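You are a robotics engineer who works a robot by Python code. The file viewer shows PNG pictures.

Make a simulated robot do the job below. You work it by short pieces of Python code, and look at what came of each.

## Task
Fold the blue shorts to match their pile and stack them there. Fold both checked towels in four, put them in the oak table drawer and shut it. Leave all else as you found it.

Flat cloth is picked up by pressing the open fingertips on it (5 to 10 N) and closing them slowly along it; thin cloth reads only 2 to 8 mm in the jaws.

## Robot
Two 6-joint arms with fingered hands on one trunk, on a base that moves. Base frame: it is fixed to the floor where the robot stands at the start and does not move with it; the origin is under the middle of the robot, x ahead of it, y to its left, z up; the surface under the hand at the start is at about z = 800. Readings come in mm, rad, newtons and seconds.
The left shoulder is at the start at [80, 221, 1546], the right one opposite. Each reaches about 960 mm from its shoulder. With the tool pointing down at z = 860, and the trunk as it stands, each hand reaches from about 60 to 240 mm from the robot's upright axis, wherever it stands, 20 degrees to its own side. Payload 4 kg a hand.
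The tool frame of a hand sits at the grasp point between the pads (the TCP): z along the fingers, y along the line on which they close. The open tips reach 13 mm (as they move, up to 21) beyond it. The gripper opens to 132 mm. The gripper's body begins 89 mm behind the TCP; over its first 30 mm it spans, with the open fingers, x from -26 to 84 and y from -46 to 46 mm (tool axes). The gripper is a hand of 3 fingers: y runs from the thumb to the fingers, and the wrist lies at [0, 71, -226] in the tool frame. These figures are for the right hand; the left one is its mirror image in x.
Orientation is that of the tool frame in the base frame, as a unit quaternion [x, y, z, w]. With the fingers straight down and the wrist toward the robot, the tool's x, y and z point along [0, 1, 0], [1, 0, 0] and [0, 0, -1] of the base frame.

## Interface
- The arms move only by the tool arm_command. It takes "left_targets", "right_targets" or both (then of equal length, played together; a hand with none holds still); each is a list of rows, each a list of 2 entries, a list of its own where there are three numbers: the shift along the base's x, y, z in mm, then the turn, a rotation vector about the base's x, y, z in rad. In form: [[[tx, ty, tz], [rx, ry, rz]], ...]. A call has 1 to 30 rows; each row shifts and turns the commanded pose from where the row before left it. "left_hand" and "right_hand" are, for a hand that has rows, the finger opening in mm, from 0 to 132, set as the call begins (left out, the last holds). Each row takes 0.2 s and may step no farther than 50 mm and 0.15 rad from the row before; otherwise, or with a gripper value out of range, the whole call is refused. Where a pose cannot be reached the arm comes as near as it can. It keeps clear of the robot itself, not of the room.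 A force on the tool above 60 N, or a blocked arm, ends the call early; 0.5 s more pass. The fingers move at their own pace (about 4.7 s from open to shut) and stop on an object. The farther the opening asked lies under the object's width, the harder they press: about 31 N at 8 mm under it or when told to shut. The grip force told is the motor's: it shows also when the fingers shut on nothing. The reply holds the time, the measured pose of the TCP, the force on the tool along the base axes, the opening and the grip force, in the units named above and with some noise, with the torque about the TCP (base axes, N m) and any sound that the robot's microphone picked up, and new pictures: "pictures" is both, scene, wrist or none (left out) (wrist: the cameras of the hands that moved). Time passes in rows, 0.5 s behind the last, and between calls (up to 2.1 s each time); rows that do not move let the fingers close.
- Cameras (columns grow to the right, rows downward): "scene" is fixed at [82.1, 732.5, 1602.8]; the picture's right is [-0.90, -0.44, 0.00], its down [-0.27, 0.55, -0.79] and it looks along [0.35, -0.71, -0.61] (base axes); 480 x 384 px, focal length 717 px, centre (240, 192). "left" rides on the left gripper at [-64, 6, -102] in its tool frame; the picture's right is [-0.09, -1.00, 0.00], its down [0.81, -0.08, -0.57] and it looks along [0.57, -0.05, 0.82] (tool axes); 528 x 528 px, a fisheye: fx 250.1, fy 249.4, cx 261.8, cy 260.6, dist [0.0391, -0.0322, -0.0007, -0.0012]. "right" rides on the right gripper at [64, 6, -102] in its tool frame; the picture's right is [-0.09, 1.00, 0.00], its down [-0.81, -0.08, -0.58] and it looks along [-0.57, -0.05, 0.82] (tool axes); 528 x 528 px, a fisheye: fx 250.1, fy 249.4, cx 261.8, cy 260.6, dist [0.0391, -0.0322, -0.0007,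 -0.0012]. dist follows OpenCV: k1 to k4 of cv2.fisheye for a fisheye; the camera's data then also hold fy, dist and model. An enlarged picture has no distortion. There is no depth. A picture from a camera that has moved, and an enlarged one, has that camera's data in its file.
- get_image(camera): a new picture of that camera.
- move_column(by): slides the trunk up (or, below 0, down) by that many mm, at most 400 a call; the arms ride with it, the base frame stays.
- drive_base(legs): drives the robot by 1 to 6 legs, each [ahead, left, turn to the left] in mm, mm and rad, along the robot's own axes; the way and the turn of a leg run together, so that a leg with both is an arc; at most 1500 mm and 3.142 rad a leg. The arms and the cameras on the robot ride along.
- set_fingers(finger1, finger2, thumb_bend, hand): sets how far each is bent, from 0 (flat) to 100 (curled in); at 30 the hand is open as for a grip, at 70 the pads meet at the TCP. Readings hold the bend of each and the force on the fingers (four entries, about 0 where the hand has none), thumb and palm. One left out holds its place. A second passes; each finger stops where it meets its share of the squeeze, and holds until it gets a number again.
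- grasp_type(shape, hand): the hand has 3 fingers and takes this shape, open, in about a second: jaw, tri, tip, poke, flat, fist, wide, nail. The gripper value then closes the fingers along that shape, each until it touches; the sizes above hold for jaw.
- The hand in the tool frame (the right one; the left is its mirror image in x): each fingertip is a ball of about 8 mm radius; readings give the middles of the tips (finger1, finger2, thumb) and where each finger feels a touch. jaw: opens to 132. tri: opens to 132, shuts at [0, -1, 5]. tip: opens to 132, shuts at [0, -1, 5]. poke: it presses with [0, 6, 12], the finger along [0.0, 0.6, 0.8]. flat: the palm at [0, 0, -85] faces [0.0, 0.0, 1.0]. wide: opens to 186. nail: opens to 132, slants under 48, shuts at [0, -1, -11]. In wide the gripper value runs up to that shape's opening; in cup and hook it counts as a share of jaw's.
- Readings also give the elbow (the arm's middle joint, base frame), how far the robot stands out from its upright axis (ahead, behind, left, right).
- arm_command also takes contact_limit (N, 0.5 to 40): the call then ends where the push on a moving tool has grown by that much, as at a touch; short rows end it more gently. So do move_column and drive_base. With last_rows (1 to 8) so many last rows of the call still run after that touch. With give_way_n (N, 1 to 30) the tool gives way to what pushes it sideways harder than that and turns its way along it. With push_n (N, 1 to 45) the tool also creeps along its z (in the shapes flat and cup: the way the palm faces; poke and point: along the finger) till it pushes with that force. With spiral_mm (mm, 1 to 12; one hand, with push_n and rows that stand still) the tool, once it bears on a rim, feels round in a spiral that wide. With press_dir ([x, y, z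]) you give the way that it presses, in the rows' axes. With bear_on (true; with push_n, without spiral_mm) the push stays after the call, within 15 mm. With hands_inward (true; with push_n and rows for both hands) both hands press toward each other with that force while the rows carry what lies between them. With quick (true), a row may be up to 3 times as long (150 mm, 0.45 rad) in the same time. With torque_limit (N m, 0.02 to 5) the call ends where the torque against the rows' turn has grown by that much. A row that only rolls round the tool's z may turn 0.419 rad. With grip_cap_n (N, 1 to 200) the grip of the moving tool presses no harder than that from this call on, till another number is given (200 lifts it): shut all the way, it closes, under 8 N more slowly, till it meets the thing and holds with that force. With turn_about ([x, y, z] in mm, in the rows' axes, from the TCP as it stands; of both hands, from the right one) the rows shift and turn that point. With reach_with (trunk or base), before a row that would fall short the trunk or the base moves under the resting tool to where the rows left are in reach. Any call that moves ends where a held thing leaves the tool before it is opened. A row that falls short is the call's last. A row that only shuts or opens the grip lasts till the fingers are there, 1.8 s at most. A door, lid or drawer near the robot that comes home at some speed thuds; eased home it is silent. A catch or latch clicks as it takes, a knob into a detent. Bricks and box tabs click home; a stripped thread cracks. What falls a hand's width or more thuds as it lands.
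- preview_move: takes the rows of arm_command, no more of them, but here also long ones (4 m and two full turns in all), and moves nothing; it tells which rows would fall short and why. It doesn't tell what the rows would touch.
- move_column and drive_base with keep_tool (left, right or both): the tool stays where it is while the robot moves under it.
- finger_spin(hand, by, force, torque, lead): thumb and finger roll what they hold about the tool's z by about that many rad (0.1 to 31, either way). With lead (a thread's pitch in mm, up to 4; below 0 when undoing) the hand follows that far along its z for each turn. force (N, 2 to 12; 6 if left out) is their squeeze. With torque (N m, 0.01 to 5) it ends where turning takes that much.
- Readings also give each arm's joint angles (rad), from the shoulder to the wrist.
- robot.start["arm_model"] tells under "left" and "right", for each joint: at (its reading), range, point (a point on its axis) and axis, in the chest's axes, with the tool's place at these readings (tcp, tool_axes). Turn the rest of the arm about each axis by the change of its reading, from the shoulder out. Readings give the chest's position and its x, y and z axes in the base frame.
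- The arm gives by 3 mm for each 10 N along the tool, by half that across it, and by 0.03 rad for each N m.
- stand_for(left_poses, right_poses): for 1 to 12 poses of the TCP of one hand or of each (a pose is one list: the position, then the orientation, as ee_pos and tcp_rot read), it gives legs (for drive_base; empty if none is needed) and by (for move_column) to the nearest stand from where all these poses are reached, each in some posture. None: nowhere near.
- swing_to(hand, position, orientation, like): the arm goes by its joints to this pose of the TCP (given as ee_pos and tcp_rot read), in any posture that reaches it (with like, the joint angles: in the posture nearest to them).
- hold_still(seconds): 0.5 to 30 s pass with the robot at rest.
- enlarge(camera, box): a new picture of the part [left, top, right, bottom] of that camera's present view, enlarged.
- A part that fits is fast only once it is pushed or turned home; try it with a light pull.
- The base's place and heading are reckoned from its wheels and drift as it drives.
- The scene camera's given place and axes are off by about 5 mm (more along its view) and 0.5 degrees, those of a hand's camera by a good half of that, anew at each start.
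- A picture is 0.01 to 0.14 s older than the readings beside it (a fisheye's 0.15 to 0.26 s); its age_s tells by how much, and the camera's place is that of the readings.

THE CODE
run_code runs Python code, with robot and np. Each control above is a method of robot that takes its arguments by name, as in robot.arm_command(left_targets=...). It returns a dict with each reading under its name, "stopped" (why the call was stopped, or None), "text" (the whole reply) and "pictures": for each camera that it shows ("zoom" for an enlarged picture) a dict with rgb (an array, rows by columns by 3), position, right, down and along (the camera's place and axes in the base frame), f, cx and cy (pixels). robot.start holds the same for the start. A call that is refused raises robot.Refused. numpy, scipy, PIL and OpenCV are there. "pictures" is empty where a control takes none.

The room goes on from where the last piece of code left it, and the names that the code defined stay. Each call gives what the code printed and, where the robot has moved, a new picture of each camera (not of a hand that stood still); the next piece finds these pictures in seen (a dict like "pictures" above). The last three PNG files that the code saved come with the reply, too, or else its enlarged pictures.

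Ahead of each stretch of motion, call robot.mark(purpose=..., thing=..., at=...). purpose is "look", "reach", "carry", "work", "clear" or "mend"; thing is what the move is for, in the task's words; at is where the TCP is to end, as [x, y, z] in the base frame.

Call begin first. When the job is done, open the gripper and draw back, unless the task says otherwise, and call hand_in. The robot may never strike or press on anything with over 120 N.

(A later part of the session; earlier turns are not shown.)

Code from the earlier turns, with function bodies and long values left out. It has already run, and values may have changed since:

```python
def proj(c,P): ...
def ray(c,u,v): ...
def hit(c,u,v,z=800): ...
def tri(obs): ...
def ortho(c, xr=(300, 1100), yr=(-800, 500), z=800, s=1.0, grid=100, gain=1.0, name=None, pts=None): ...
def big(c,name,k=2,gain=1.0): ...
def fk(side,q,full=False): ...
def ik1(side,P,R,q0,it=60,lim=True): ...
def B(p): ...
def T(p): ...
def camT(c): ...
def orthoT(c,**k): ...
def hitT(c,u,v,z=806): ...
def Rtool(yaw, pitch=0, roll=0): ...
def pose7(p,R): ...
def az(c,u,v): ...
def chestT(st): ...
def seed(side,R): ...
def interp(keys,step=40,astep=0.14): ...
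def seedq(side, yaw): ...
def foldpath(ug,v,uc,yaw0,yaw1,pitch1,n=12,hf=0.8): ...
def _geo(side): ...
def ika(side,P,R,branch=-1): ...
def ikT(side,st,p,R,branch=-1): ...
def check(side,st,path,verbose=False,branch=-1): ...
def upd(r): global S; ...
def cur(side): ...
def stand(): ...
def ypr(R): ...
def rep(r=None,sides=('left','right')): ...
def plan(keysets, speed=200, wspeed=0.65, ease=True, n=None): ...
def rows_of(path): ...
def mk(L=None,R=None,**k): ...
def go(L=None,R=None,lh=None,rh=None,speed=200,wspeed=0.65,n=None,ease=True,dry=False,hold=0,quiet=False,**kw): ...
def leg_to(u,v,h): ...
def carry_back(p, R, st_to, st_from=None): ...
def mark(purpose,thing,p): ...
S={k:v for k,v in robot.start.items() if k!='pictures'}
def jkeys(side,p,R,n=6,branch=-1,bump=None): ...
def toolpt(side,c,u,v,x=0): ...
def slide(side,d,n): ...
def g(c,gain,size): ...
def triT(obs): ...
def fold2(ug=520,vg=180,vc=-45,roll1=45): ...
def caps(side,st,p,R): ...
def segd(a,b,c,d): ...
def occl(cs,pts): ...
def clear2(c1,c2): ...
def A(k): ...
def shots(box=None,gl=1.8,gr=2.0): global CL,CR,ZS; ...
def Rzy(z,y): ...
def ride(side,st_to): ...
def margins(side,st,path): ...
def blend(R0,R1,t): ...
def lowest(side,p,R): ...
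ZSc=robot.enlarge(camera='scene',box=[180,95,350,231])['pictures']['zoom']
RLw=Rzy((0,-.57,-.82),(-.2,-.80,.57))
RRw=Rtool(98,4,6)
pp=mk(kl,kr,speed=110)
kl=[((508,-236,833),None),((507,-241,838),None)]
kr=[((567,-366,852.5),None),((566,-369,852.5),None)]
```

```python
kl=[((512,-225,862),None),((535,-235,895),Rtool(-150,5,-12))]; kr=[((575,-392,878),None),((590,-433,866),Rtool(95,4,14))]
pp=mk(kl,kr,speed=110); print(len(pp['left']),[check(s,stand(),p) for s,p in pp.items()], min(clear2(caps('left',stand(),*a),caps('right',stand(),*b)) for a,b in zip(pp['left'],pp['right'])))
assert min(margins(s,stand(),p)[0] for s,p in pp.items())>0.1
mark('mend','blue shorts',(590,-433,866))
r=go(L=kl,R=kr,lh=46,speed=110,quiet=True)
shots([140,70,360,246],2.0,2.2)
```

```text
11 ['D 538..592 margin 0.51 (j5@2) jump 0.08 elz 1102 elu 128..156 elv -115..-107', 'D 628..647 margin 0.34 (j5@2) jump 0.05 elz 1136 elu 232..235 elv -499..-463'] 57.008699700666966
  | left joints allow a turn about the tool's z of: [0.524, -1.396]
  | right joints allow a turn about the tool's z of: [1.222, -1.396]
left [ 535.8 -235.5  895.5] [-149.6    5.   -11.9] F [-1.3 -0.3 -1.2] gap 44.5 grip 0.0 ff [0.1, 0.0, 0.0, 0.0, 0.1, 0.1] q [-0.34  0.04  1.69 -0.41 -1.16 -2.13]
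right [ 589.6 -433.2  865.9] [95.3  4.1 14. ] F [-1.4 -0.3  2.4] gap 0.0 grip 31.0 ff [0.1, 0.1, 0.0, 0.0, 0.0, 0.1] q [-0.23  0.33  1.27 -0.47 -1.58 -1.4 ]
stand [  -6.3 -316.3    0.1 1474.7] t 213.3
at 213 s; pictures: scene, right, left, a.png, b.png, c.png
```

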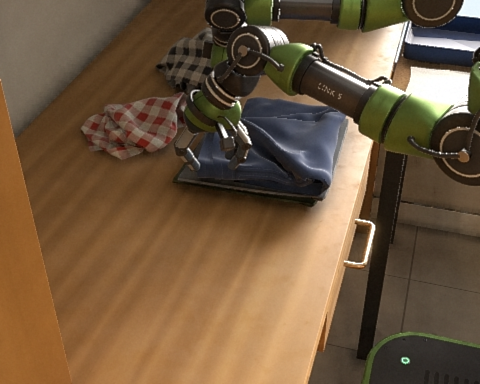

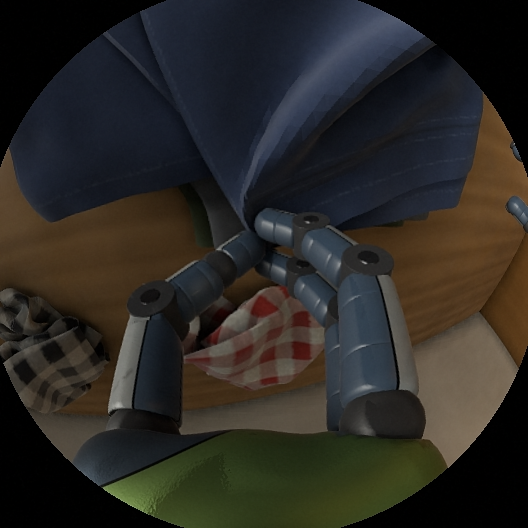

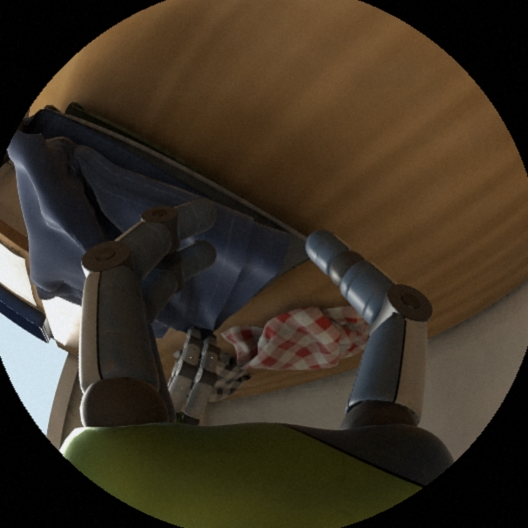

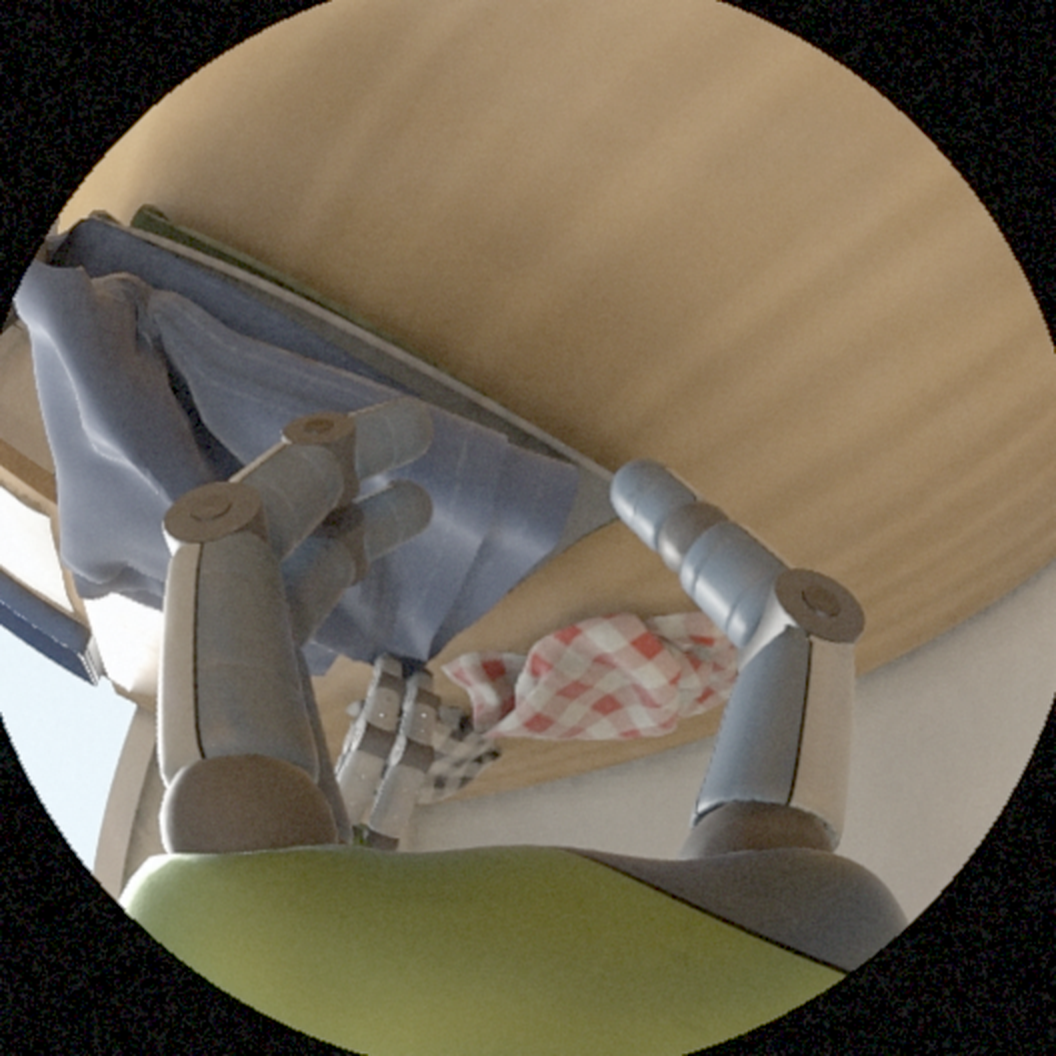

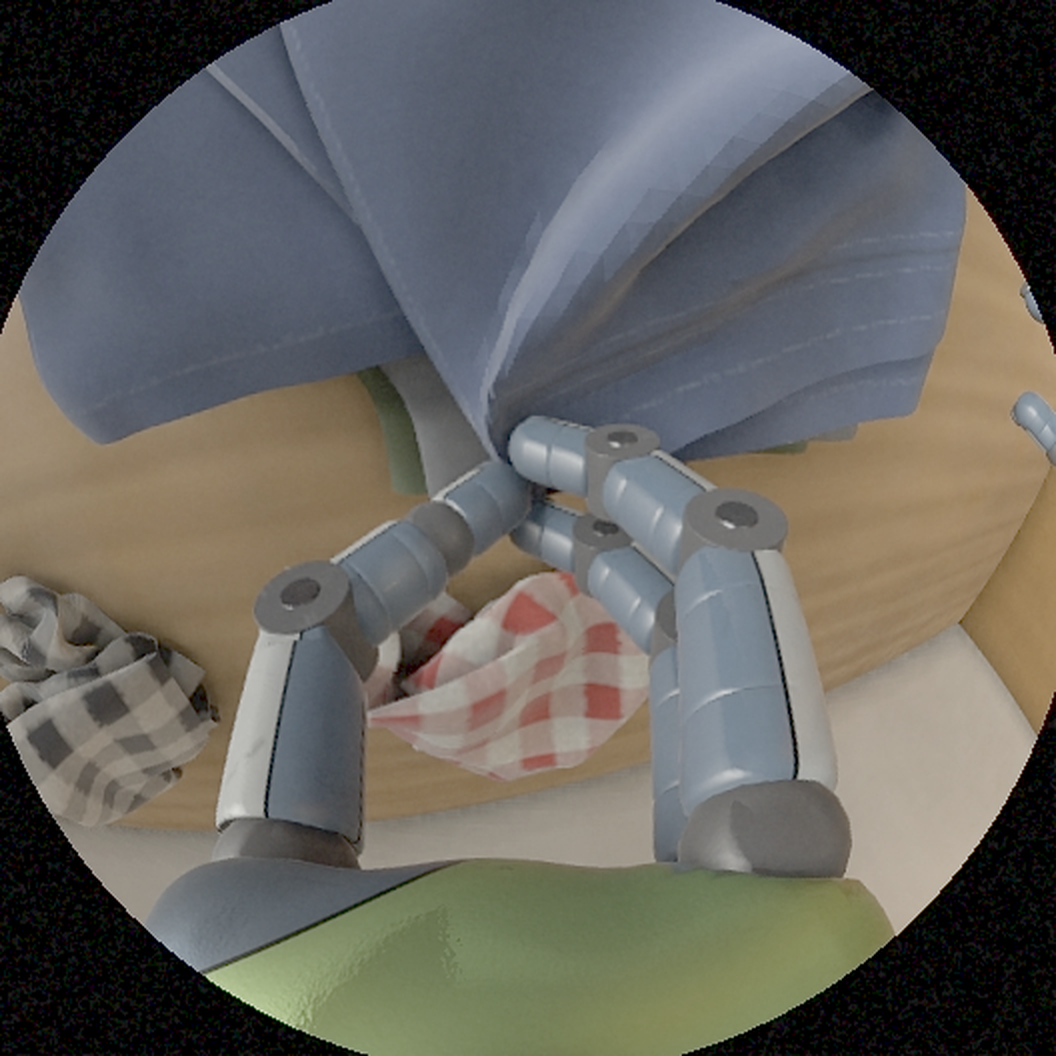

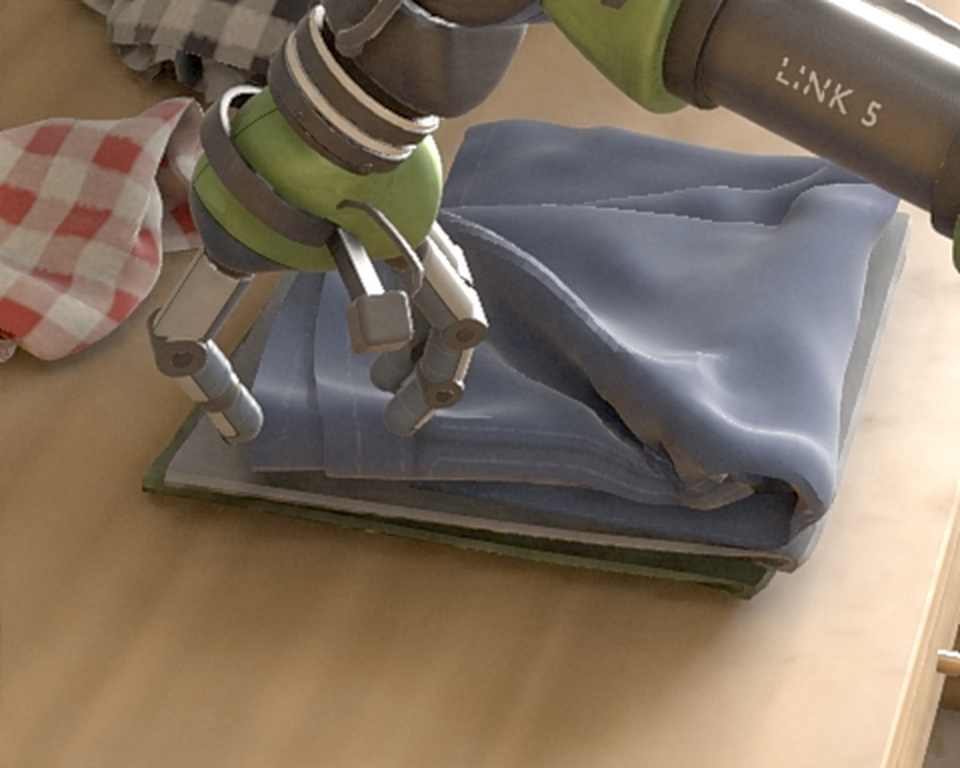

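```python
print('top',triT([(ZS,327/2,475/2),(CL,505/2,435/2),(CR,935/2,348/2)]))
print('low',triT([(ZS,252/2,470/2),(CL,578/2,465/2),(CR,918/2,410/2)]))
print('hem',hitT(ZS,415/2,487/2,833).round())
orthoT(ZS,xr=(280,720),yr=(-640,-180),z=840,s=2.0,name='a.png',gain=1.9,grid=50)
ZLb=robot.enlarge(camera='left',box=[170,180,330,340])['pictures']['zoom']; big(ZLb,'b.png',2,2.6)
ZRb=robot.enlarge(camera='right',box=[320,80,490,250])['pictures']['zoom']; big(ZRb,'c.png',2,2.6)
```

```text
top (array([ 546.6, -260.1,  844.1]), array([ 5.3,  6.4, 11.1]))
low (array([ 576.8, -256.7,  842.7]), array([ 4.3,  6.7, 10.4]))
hem [ 509. -278.  833.]
at 213 s; pictures: a.png, b.png, c.png
```

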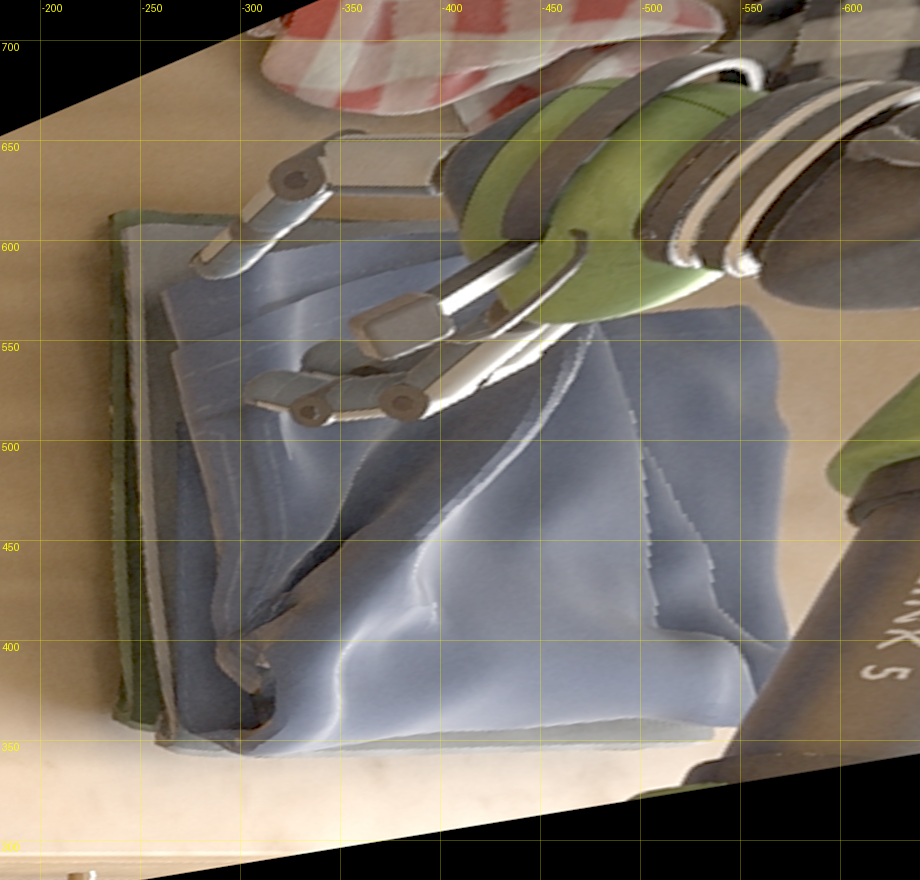

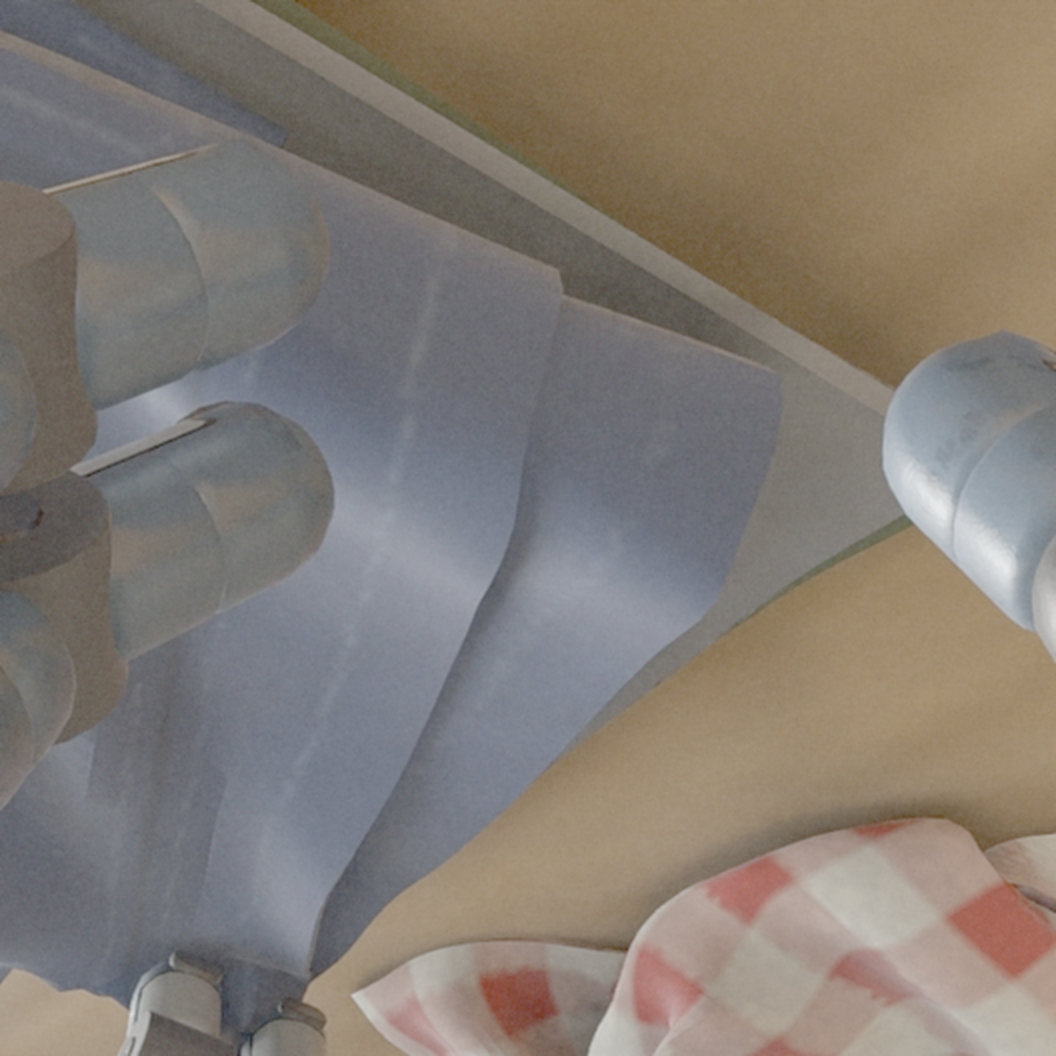

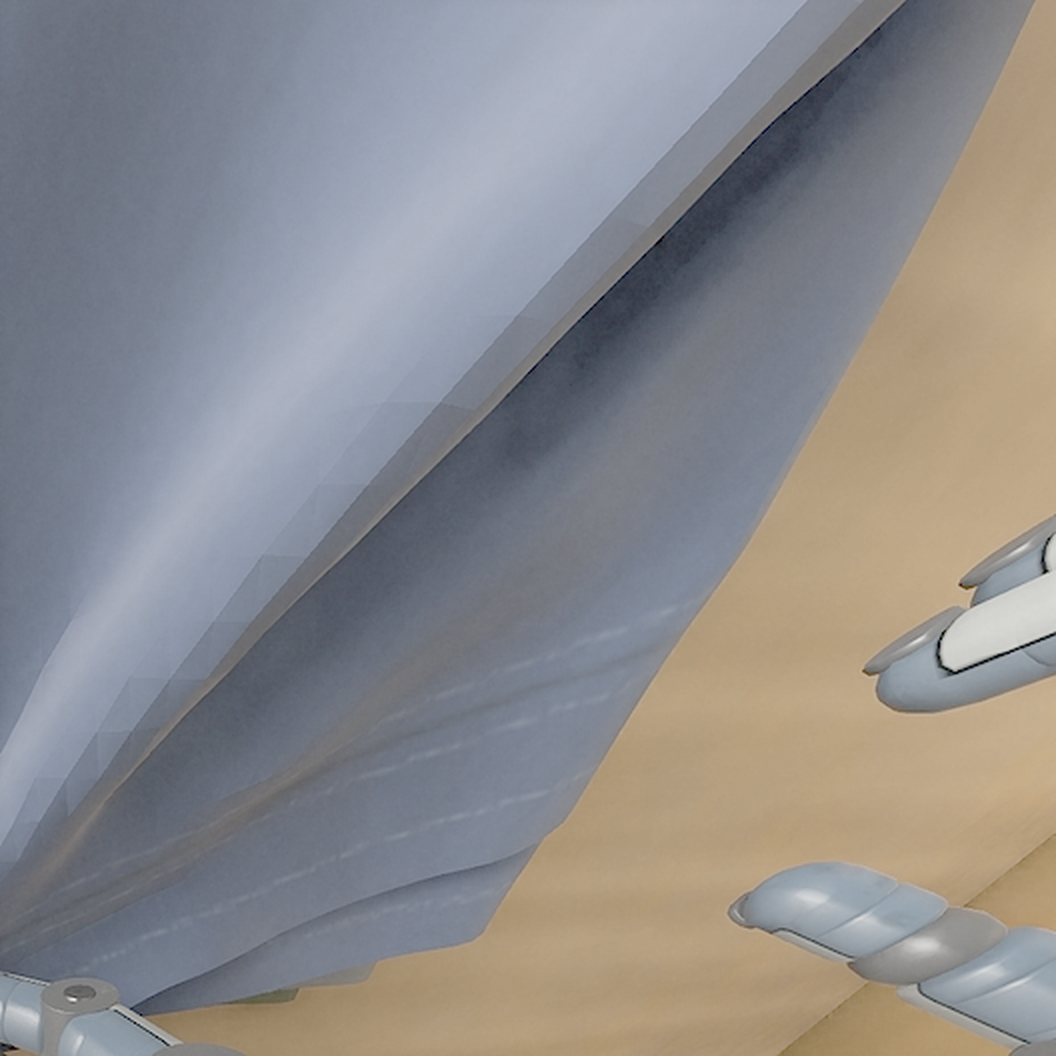

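```python
RLw=Rtool(-160,0,-3)
kl=[((541,-280,880),RLw),((541,-287,851.5),RLw)]
pp=mk(kl,None,speed=110); print(check('left',stand(),pp['left']), min(clear2(caps('left',stand(),*a),caps('right',stand(),*cur('right'))) for a in pp['left']))
mark('mend','blue shorts',(551,-283,851))
r=go(L=kl,lh=34,speed=110,quiet=True)
if abs(T(S['left_force'])[2])<12:
    r=go(L=[((551,-283,851),None)],lh=0,n=6,ease=False,hold=3,quiet=True)
shots([140,70,360,246],2.2,2.2)
```

```text
D 539..600 margin 0.76 (j6@3) jump 0.07 elz 1102 elu 129..168 elv -145..-115 41.235209555659566
  | left joints allow a turn about the tool's z of: [0.524, -1.222]
left [ 540.5 -286.6  852.8] [-160.2   -0.1   -2.9] F [-1.8  1.5  4.4] gap 33.3 grip 0.0 ff [0.0, 0.0, 0.1, 0.0, 0.0, 0.1] q [-0.49  0.18  1.41 -0.51 -1.12 -2.18]
stand [  -6.3 -316.3    0.1 1474.8] t 214.6
  | left joints allow a turn about the tool's z of: [0.524, -5.411]
left [ 551.2 -284.1  850.6] [-160.1   -0.    -3.1] F [-1.1 -0.2  3.6] gap 0.0 grip 30.7 ff [0.0, 0.0, 0.0, 0.1, 0.0, 0.0] q [-0.47  0.2   1.38 -0.5  -1.1  -2.19]
stand [  -6.3 -316.3    0.1 1474.7] t 217.0
at 217 s; pictures: scene, left, a.png, b.png, c.png
```

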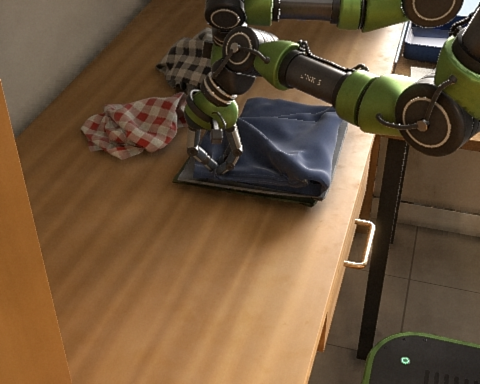

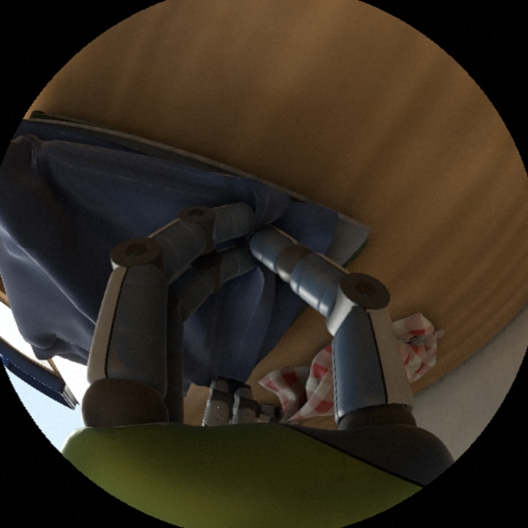

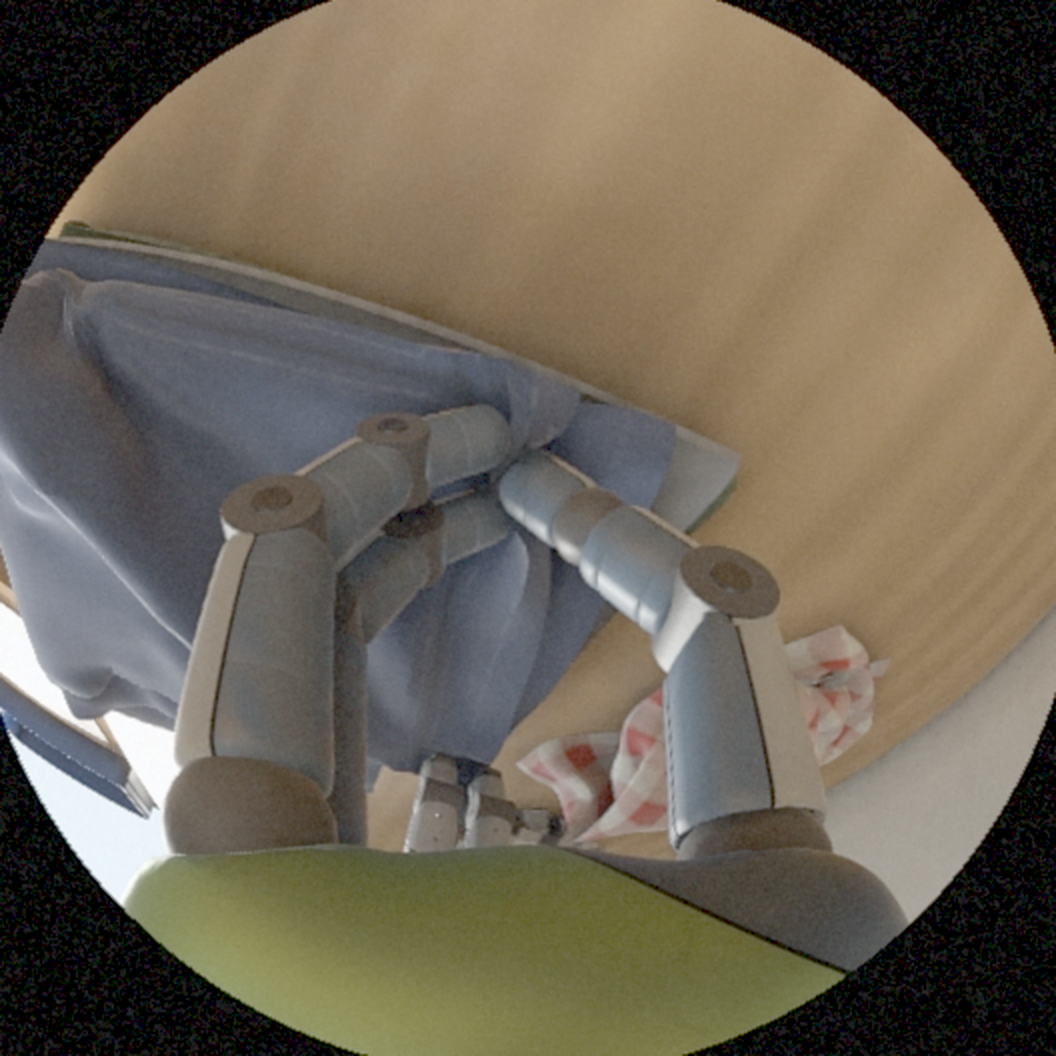

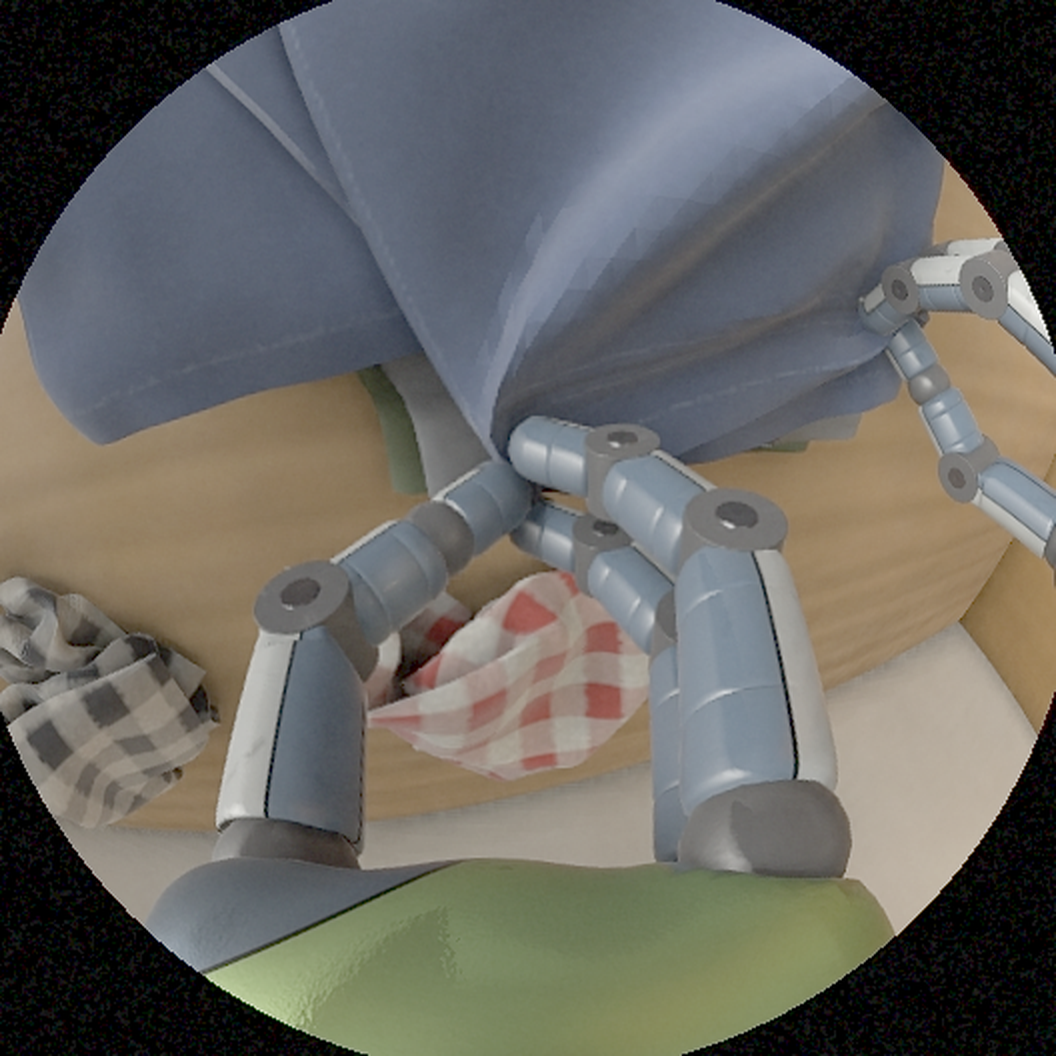

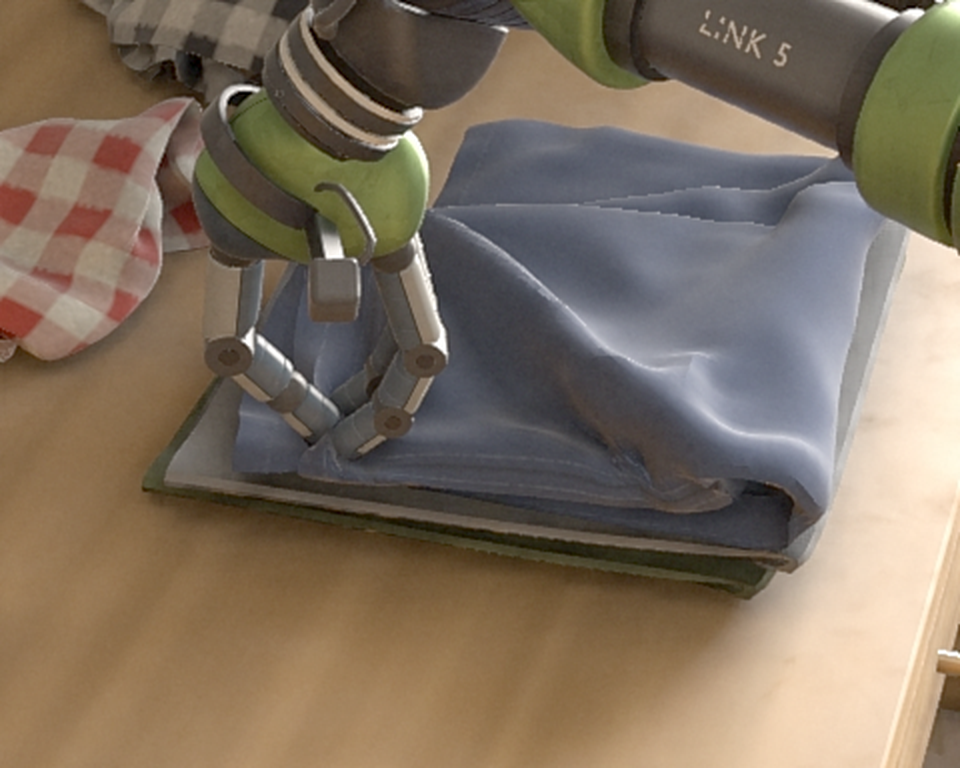

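```python
kl=[((578,-281,870),None),((608,-277,864),Rtool(-165,-6,-5))]; kr=[((591,-434,870),None),((592,-435,862),None)]
mark('mend','blue shorts',(608,-277,864))
pp=mk(kl,kr,speed=80); print([check(s,stand(),p) for s,p in pp.items()], min(clear2(caps('left',stand(),*a),caps('right',stand(),*b)) for a,b in zip(pp['left'],pp['right'])))
r=go(L=kl,R=kr,speed=80,quiet=True,hold=1)
shots([140,70,360,246],2.2,2.2)
```

```text
['D 605..645 margin 0.58 (j6@6) jump 0.08 elz 1116 elu 177..243 elv -158..-147', 'D 629..634 margin 0.43 (j5@3) jump 0.01 elz 1136 elu 234..236 elv -499..-499'] 36.51576024592396
  | left joints allow a turn about the tool's z of: [0.349, -1.396]
  | right joints allow a turn about the tool's z of: [4.538, -1.396]
left [ 607.2 -276.9  862.7] [-165.2   -6.1   -5. ] F [-2.  -3.  -1.3] gap 0.0 grip 31.2 ff [0.0, 0.0, 0.0, 0.0, 0.0, 0.0] q [-0.36  0.38  1.17 -0.32 -1.06 -2.41]
right [ 592.1 -434.5  862.3] [95.3  4.4 14.1] F [-0.3  1.9  2.2] gap 0.0 grip 30.6 ff [0.0, 0.1, 0.0, 0.1, 0.1, 0.0] q [-0.22  0.33  1.25 -0.47 -1.57 -1.39]
stand [  -6.3 -316.3    0.1 1474.7] t 219.0
at 219 s; pictures: scene, right, left, a.png, b.png, c.png
```

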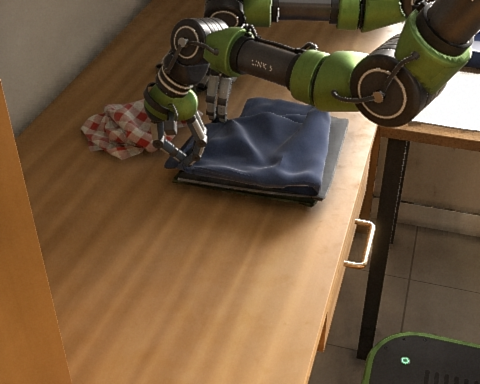

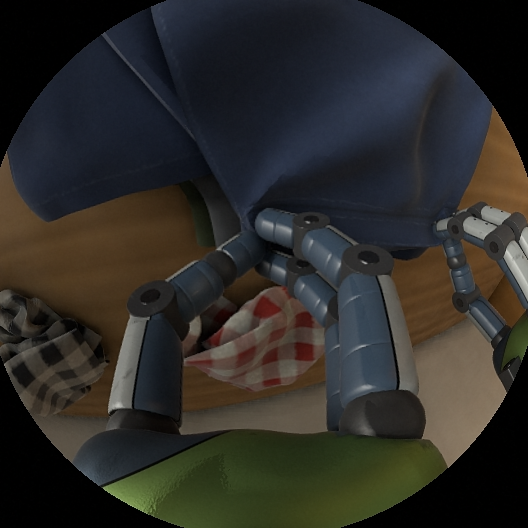

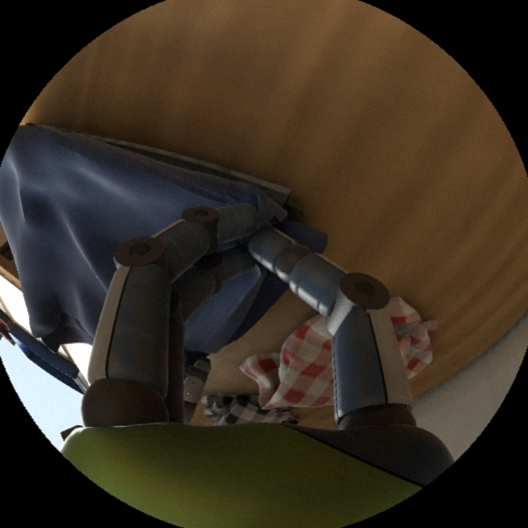

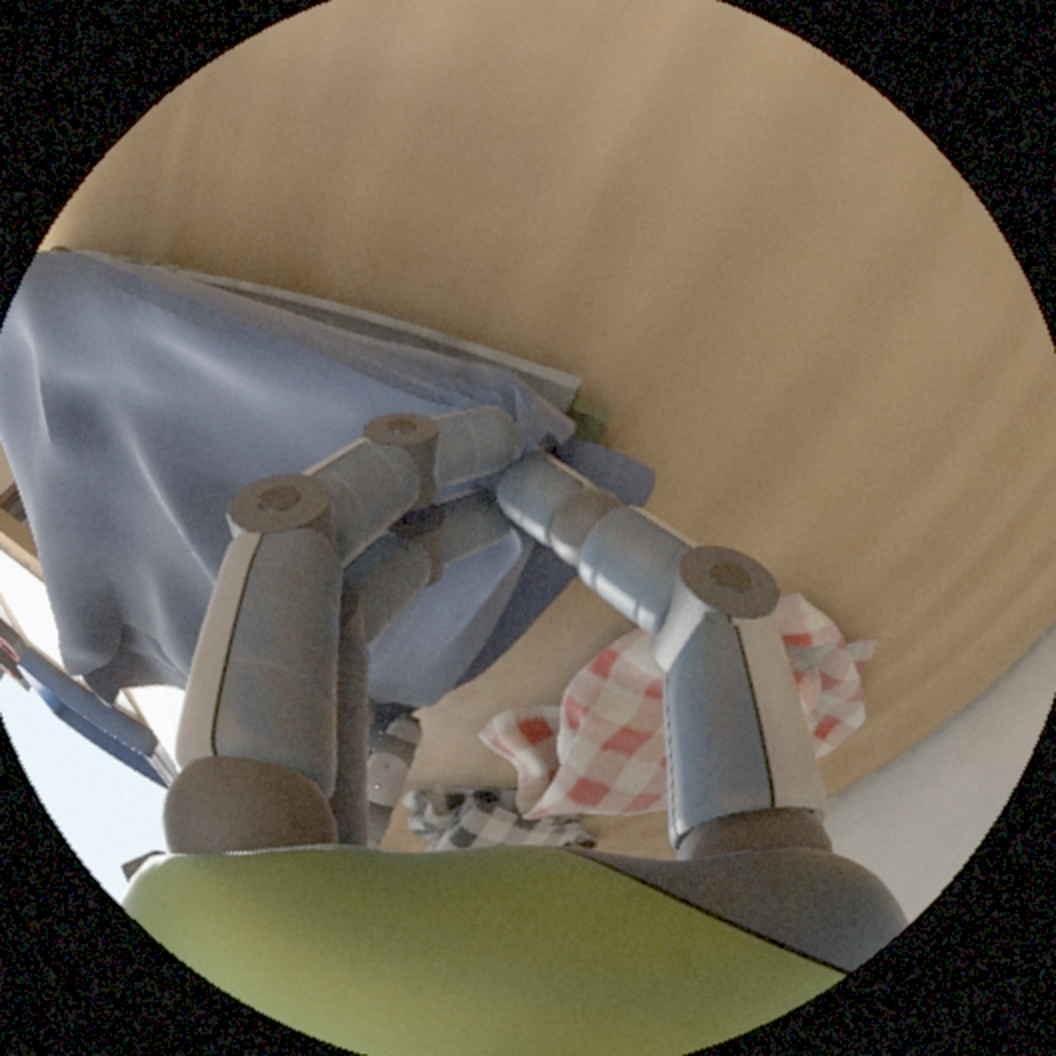

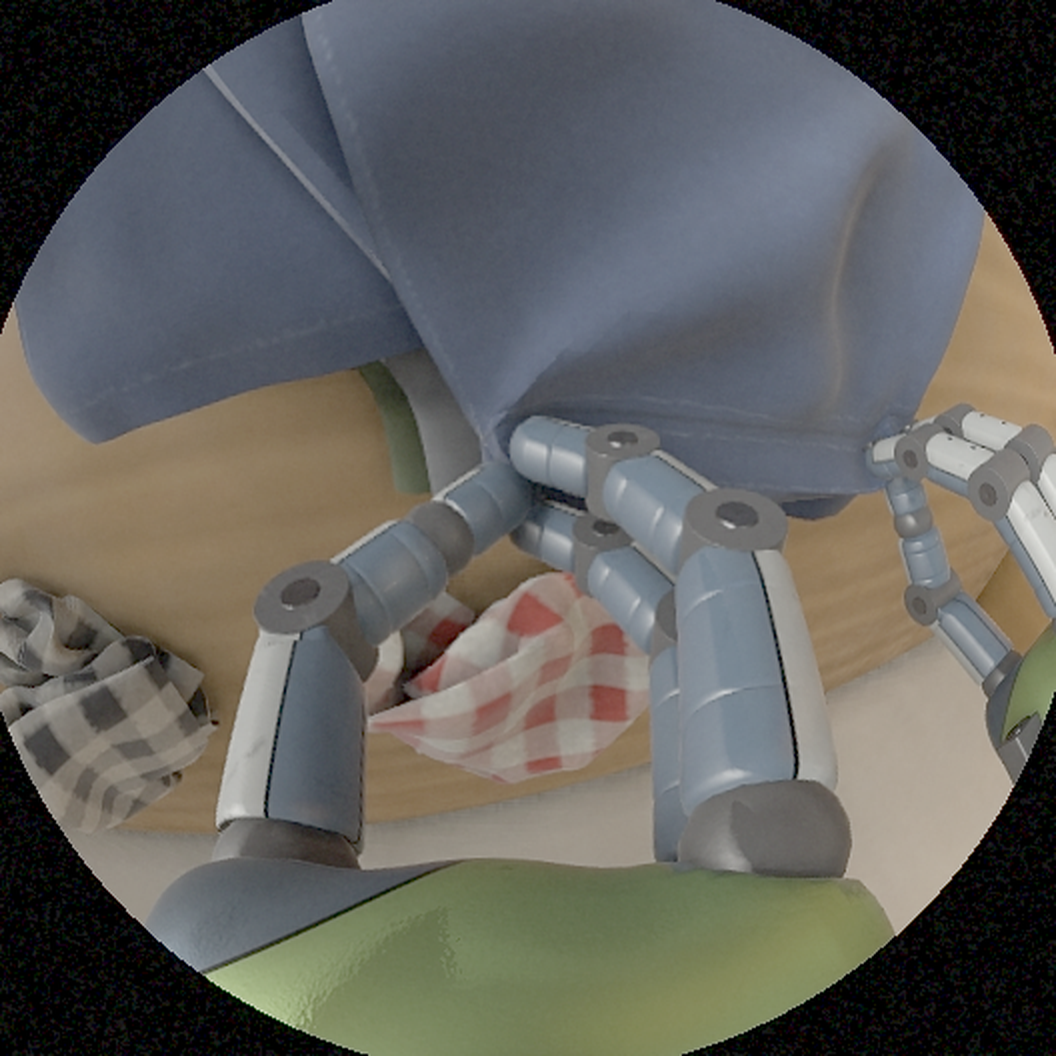

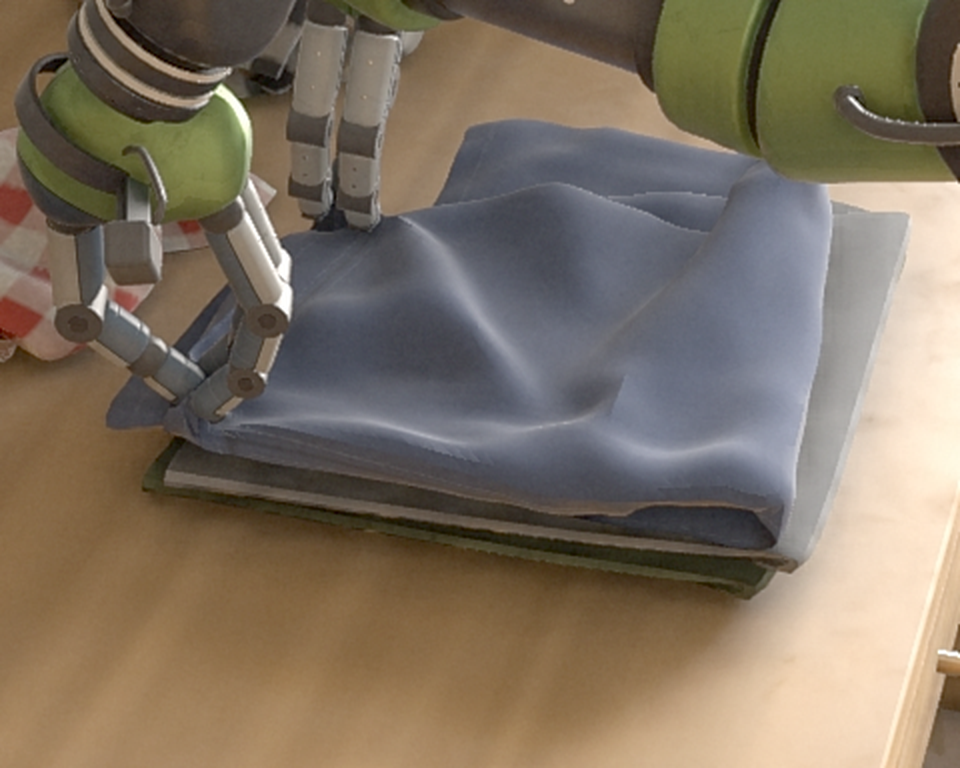

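```python
mark('clear','blue shorts',(560,-520,960))
r=go(L=[((605,-277,856),None)],R=[((592,-435,857),None)],lh=22,rh=22,n=2,hold=2,quiet=True)
kl=[((612,-270,885),None),((600,-240,965),Rtool(-150,12,-12))]; kr=[((594,-446,885),None),((520,-540,965),Rtool(125,14,5))]
pp=mk(kl,kr,speed=160); print([check(s,stand(),p) for s,p in pp.items()], min(clear2(caps('left',stand(),*a),caps('right',stand(),*b)) for a,b in zip(pp['left'],pp['right'])))
assert min(margins(s,stand(),p)[0] for s,p in pp.items())>0.1
r=go(L=kl,R=kr,speed=160,quiet=True,lh=44,rh=44)
shots([140,70,360,246],2.0,2.2)
```

```text
| left joints allow a turn about the tool's z of: [0.349, -1.396]
  | right joints allow a turn about the tool's z of: [4.538, -1.396]
left [ 605.1 -276.3  855.7] [-165.2   -6.    -4.8] F [ 0.5  0.5 -0.7] gap 19.0 grip 2.3 ff [0.0, 0.0, 0.1, 0.1, 0.1, 0.1] q [-0.37  0.38  1.16 -0.33 -1.05 -2.4 ]
right [ 591.9 -436.3  856.4] [95.4  4.2 14. ] F [-1.  -1.2  1.9] gap 22.4 grip 0.0 ff [0.0, 0.0, 0.1, 0.0, 0.1, 0.1] q [-0.22  0.33  1.24 -0.47 -1.55 -1.39]
stand [  -6.3 -316.3    0.1 1474.7] t 220.5
['D 533..648 margin 0.57 (j6@2) jump 0.12 elz 1112 elu 171..243 elv -158..-128', 'D 462..637 margin 0.41 (j5@2) jump 0.14 elz 1098 elu 93..237 elv -536..-500'] 44.214624459725655
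  | left joints allow a turn about the tool's z of: [0.698, -1.396]
  | right joints allow a turn about the tool's z of: [1.047, -0.698]
left [ 599.9 -239.6  964.5] [-148.4   12.3  -12.2] F [ 0.2  0.2 -0.6] gap 43.9 grip 0.1 ff [0.0, 0.0, 0.0, 0.1, 0.0, 0.0] q [-0.32  0.16  1.71 -0.44 -1.18 -2.15]
right [ 519.9 -539.7  965.1] [123.9  13.8   5.5] F [ 0.1 -0.5  1.8] gap 43.5 grip 0.0 ff [0.0, 0.1, 0.1, 0.0, 0.0, 0.0] q [-0.09 -0.07  1.99 -0.55 -1.34 -2.02]
stand [  -6.3 -316.3    0.1 1474.7] t 223.3
at 223 s; pictures: scene, right, left, a.png, b.png, c.png
```

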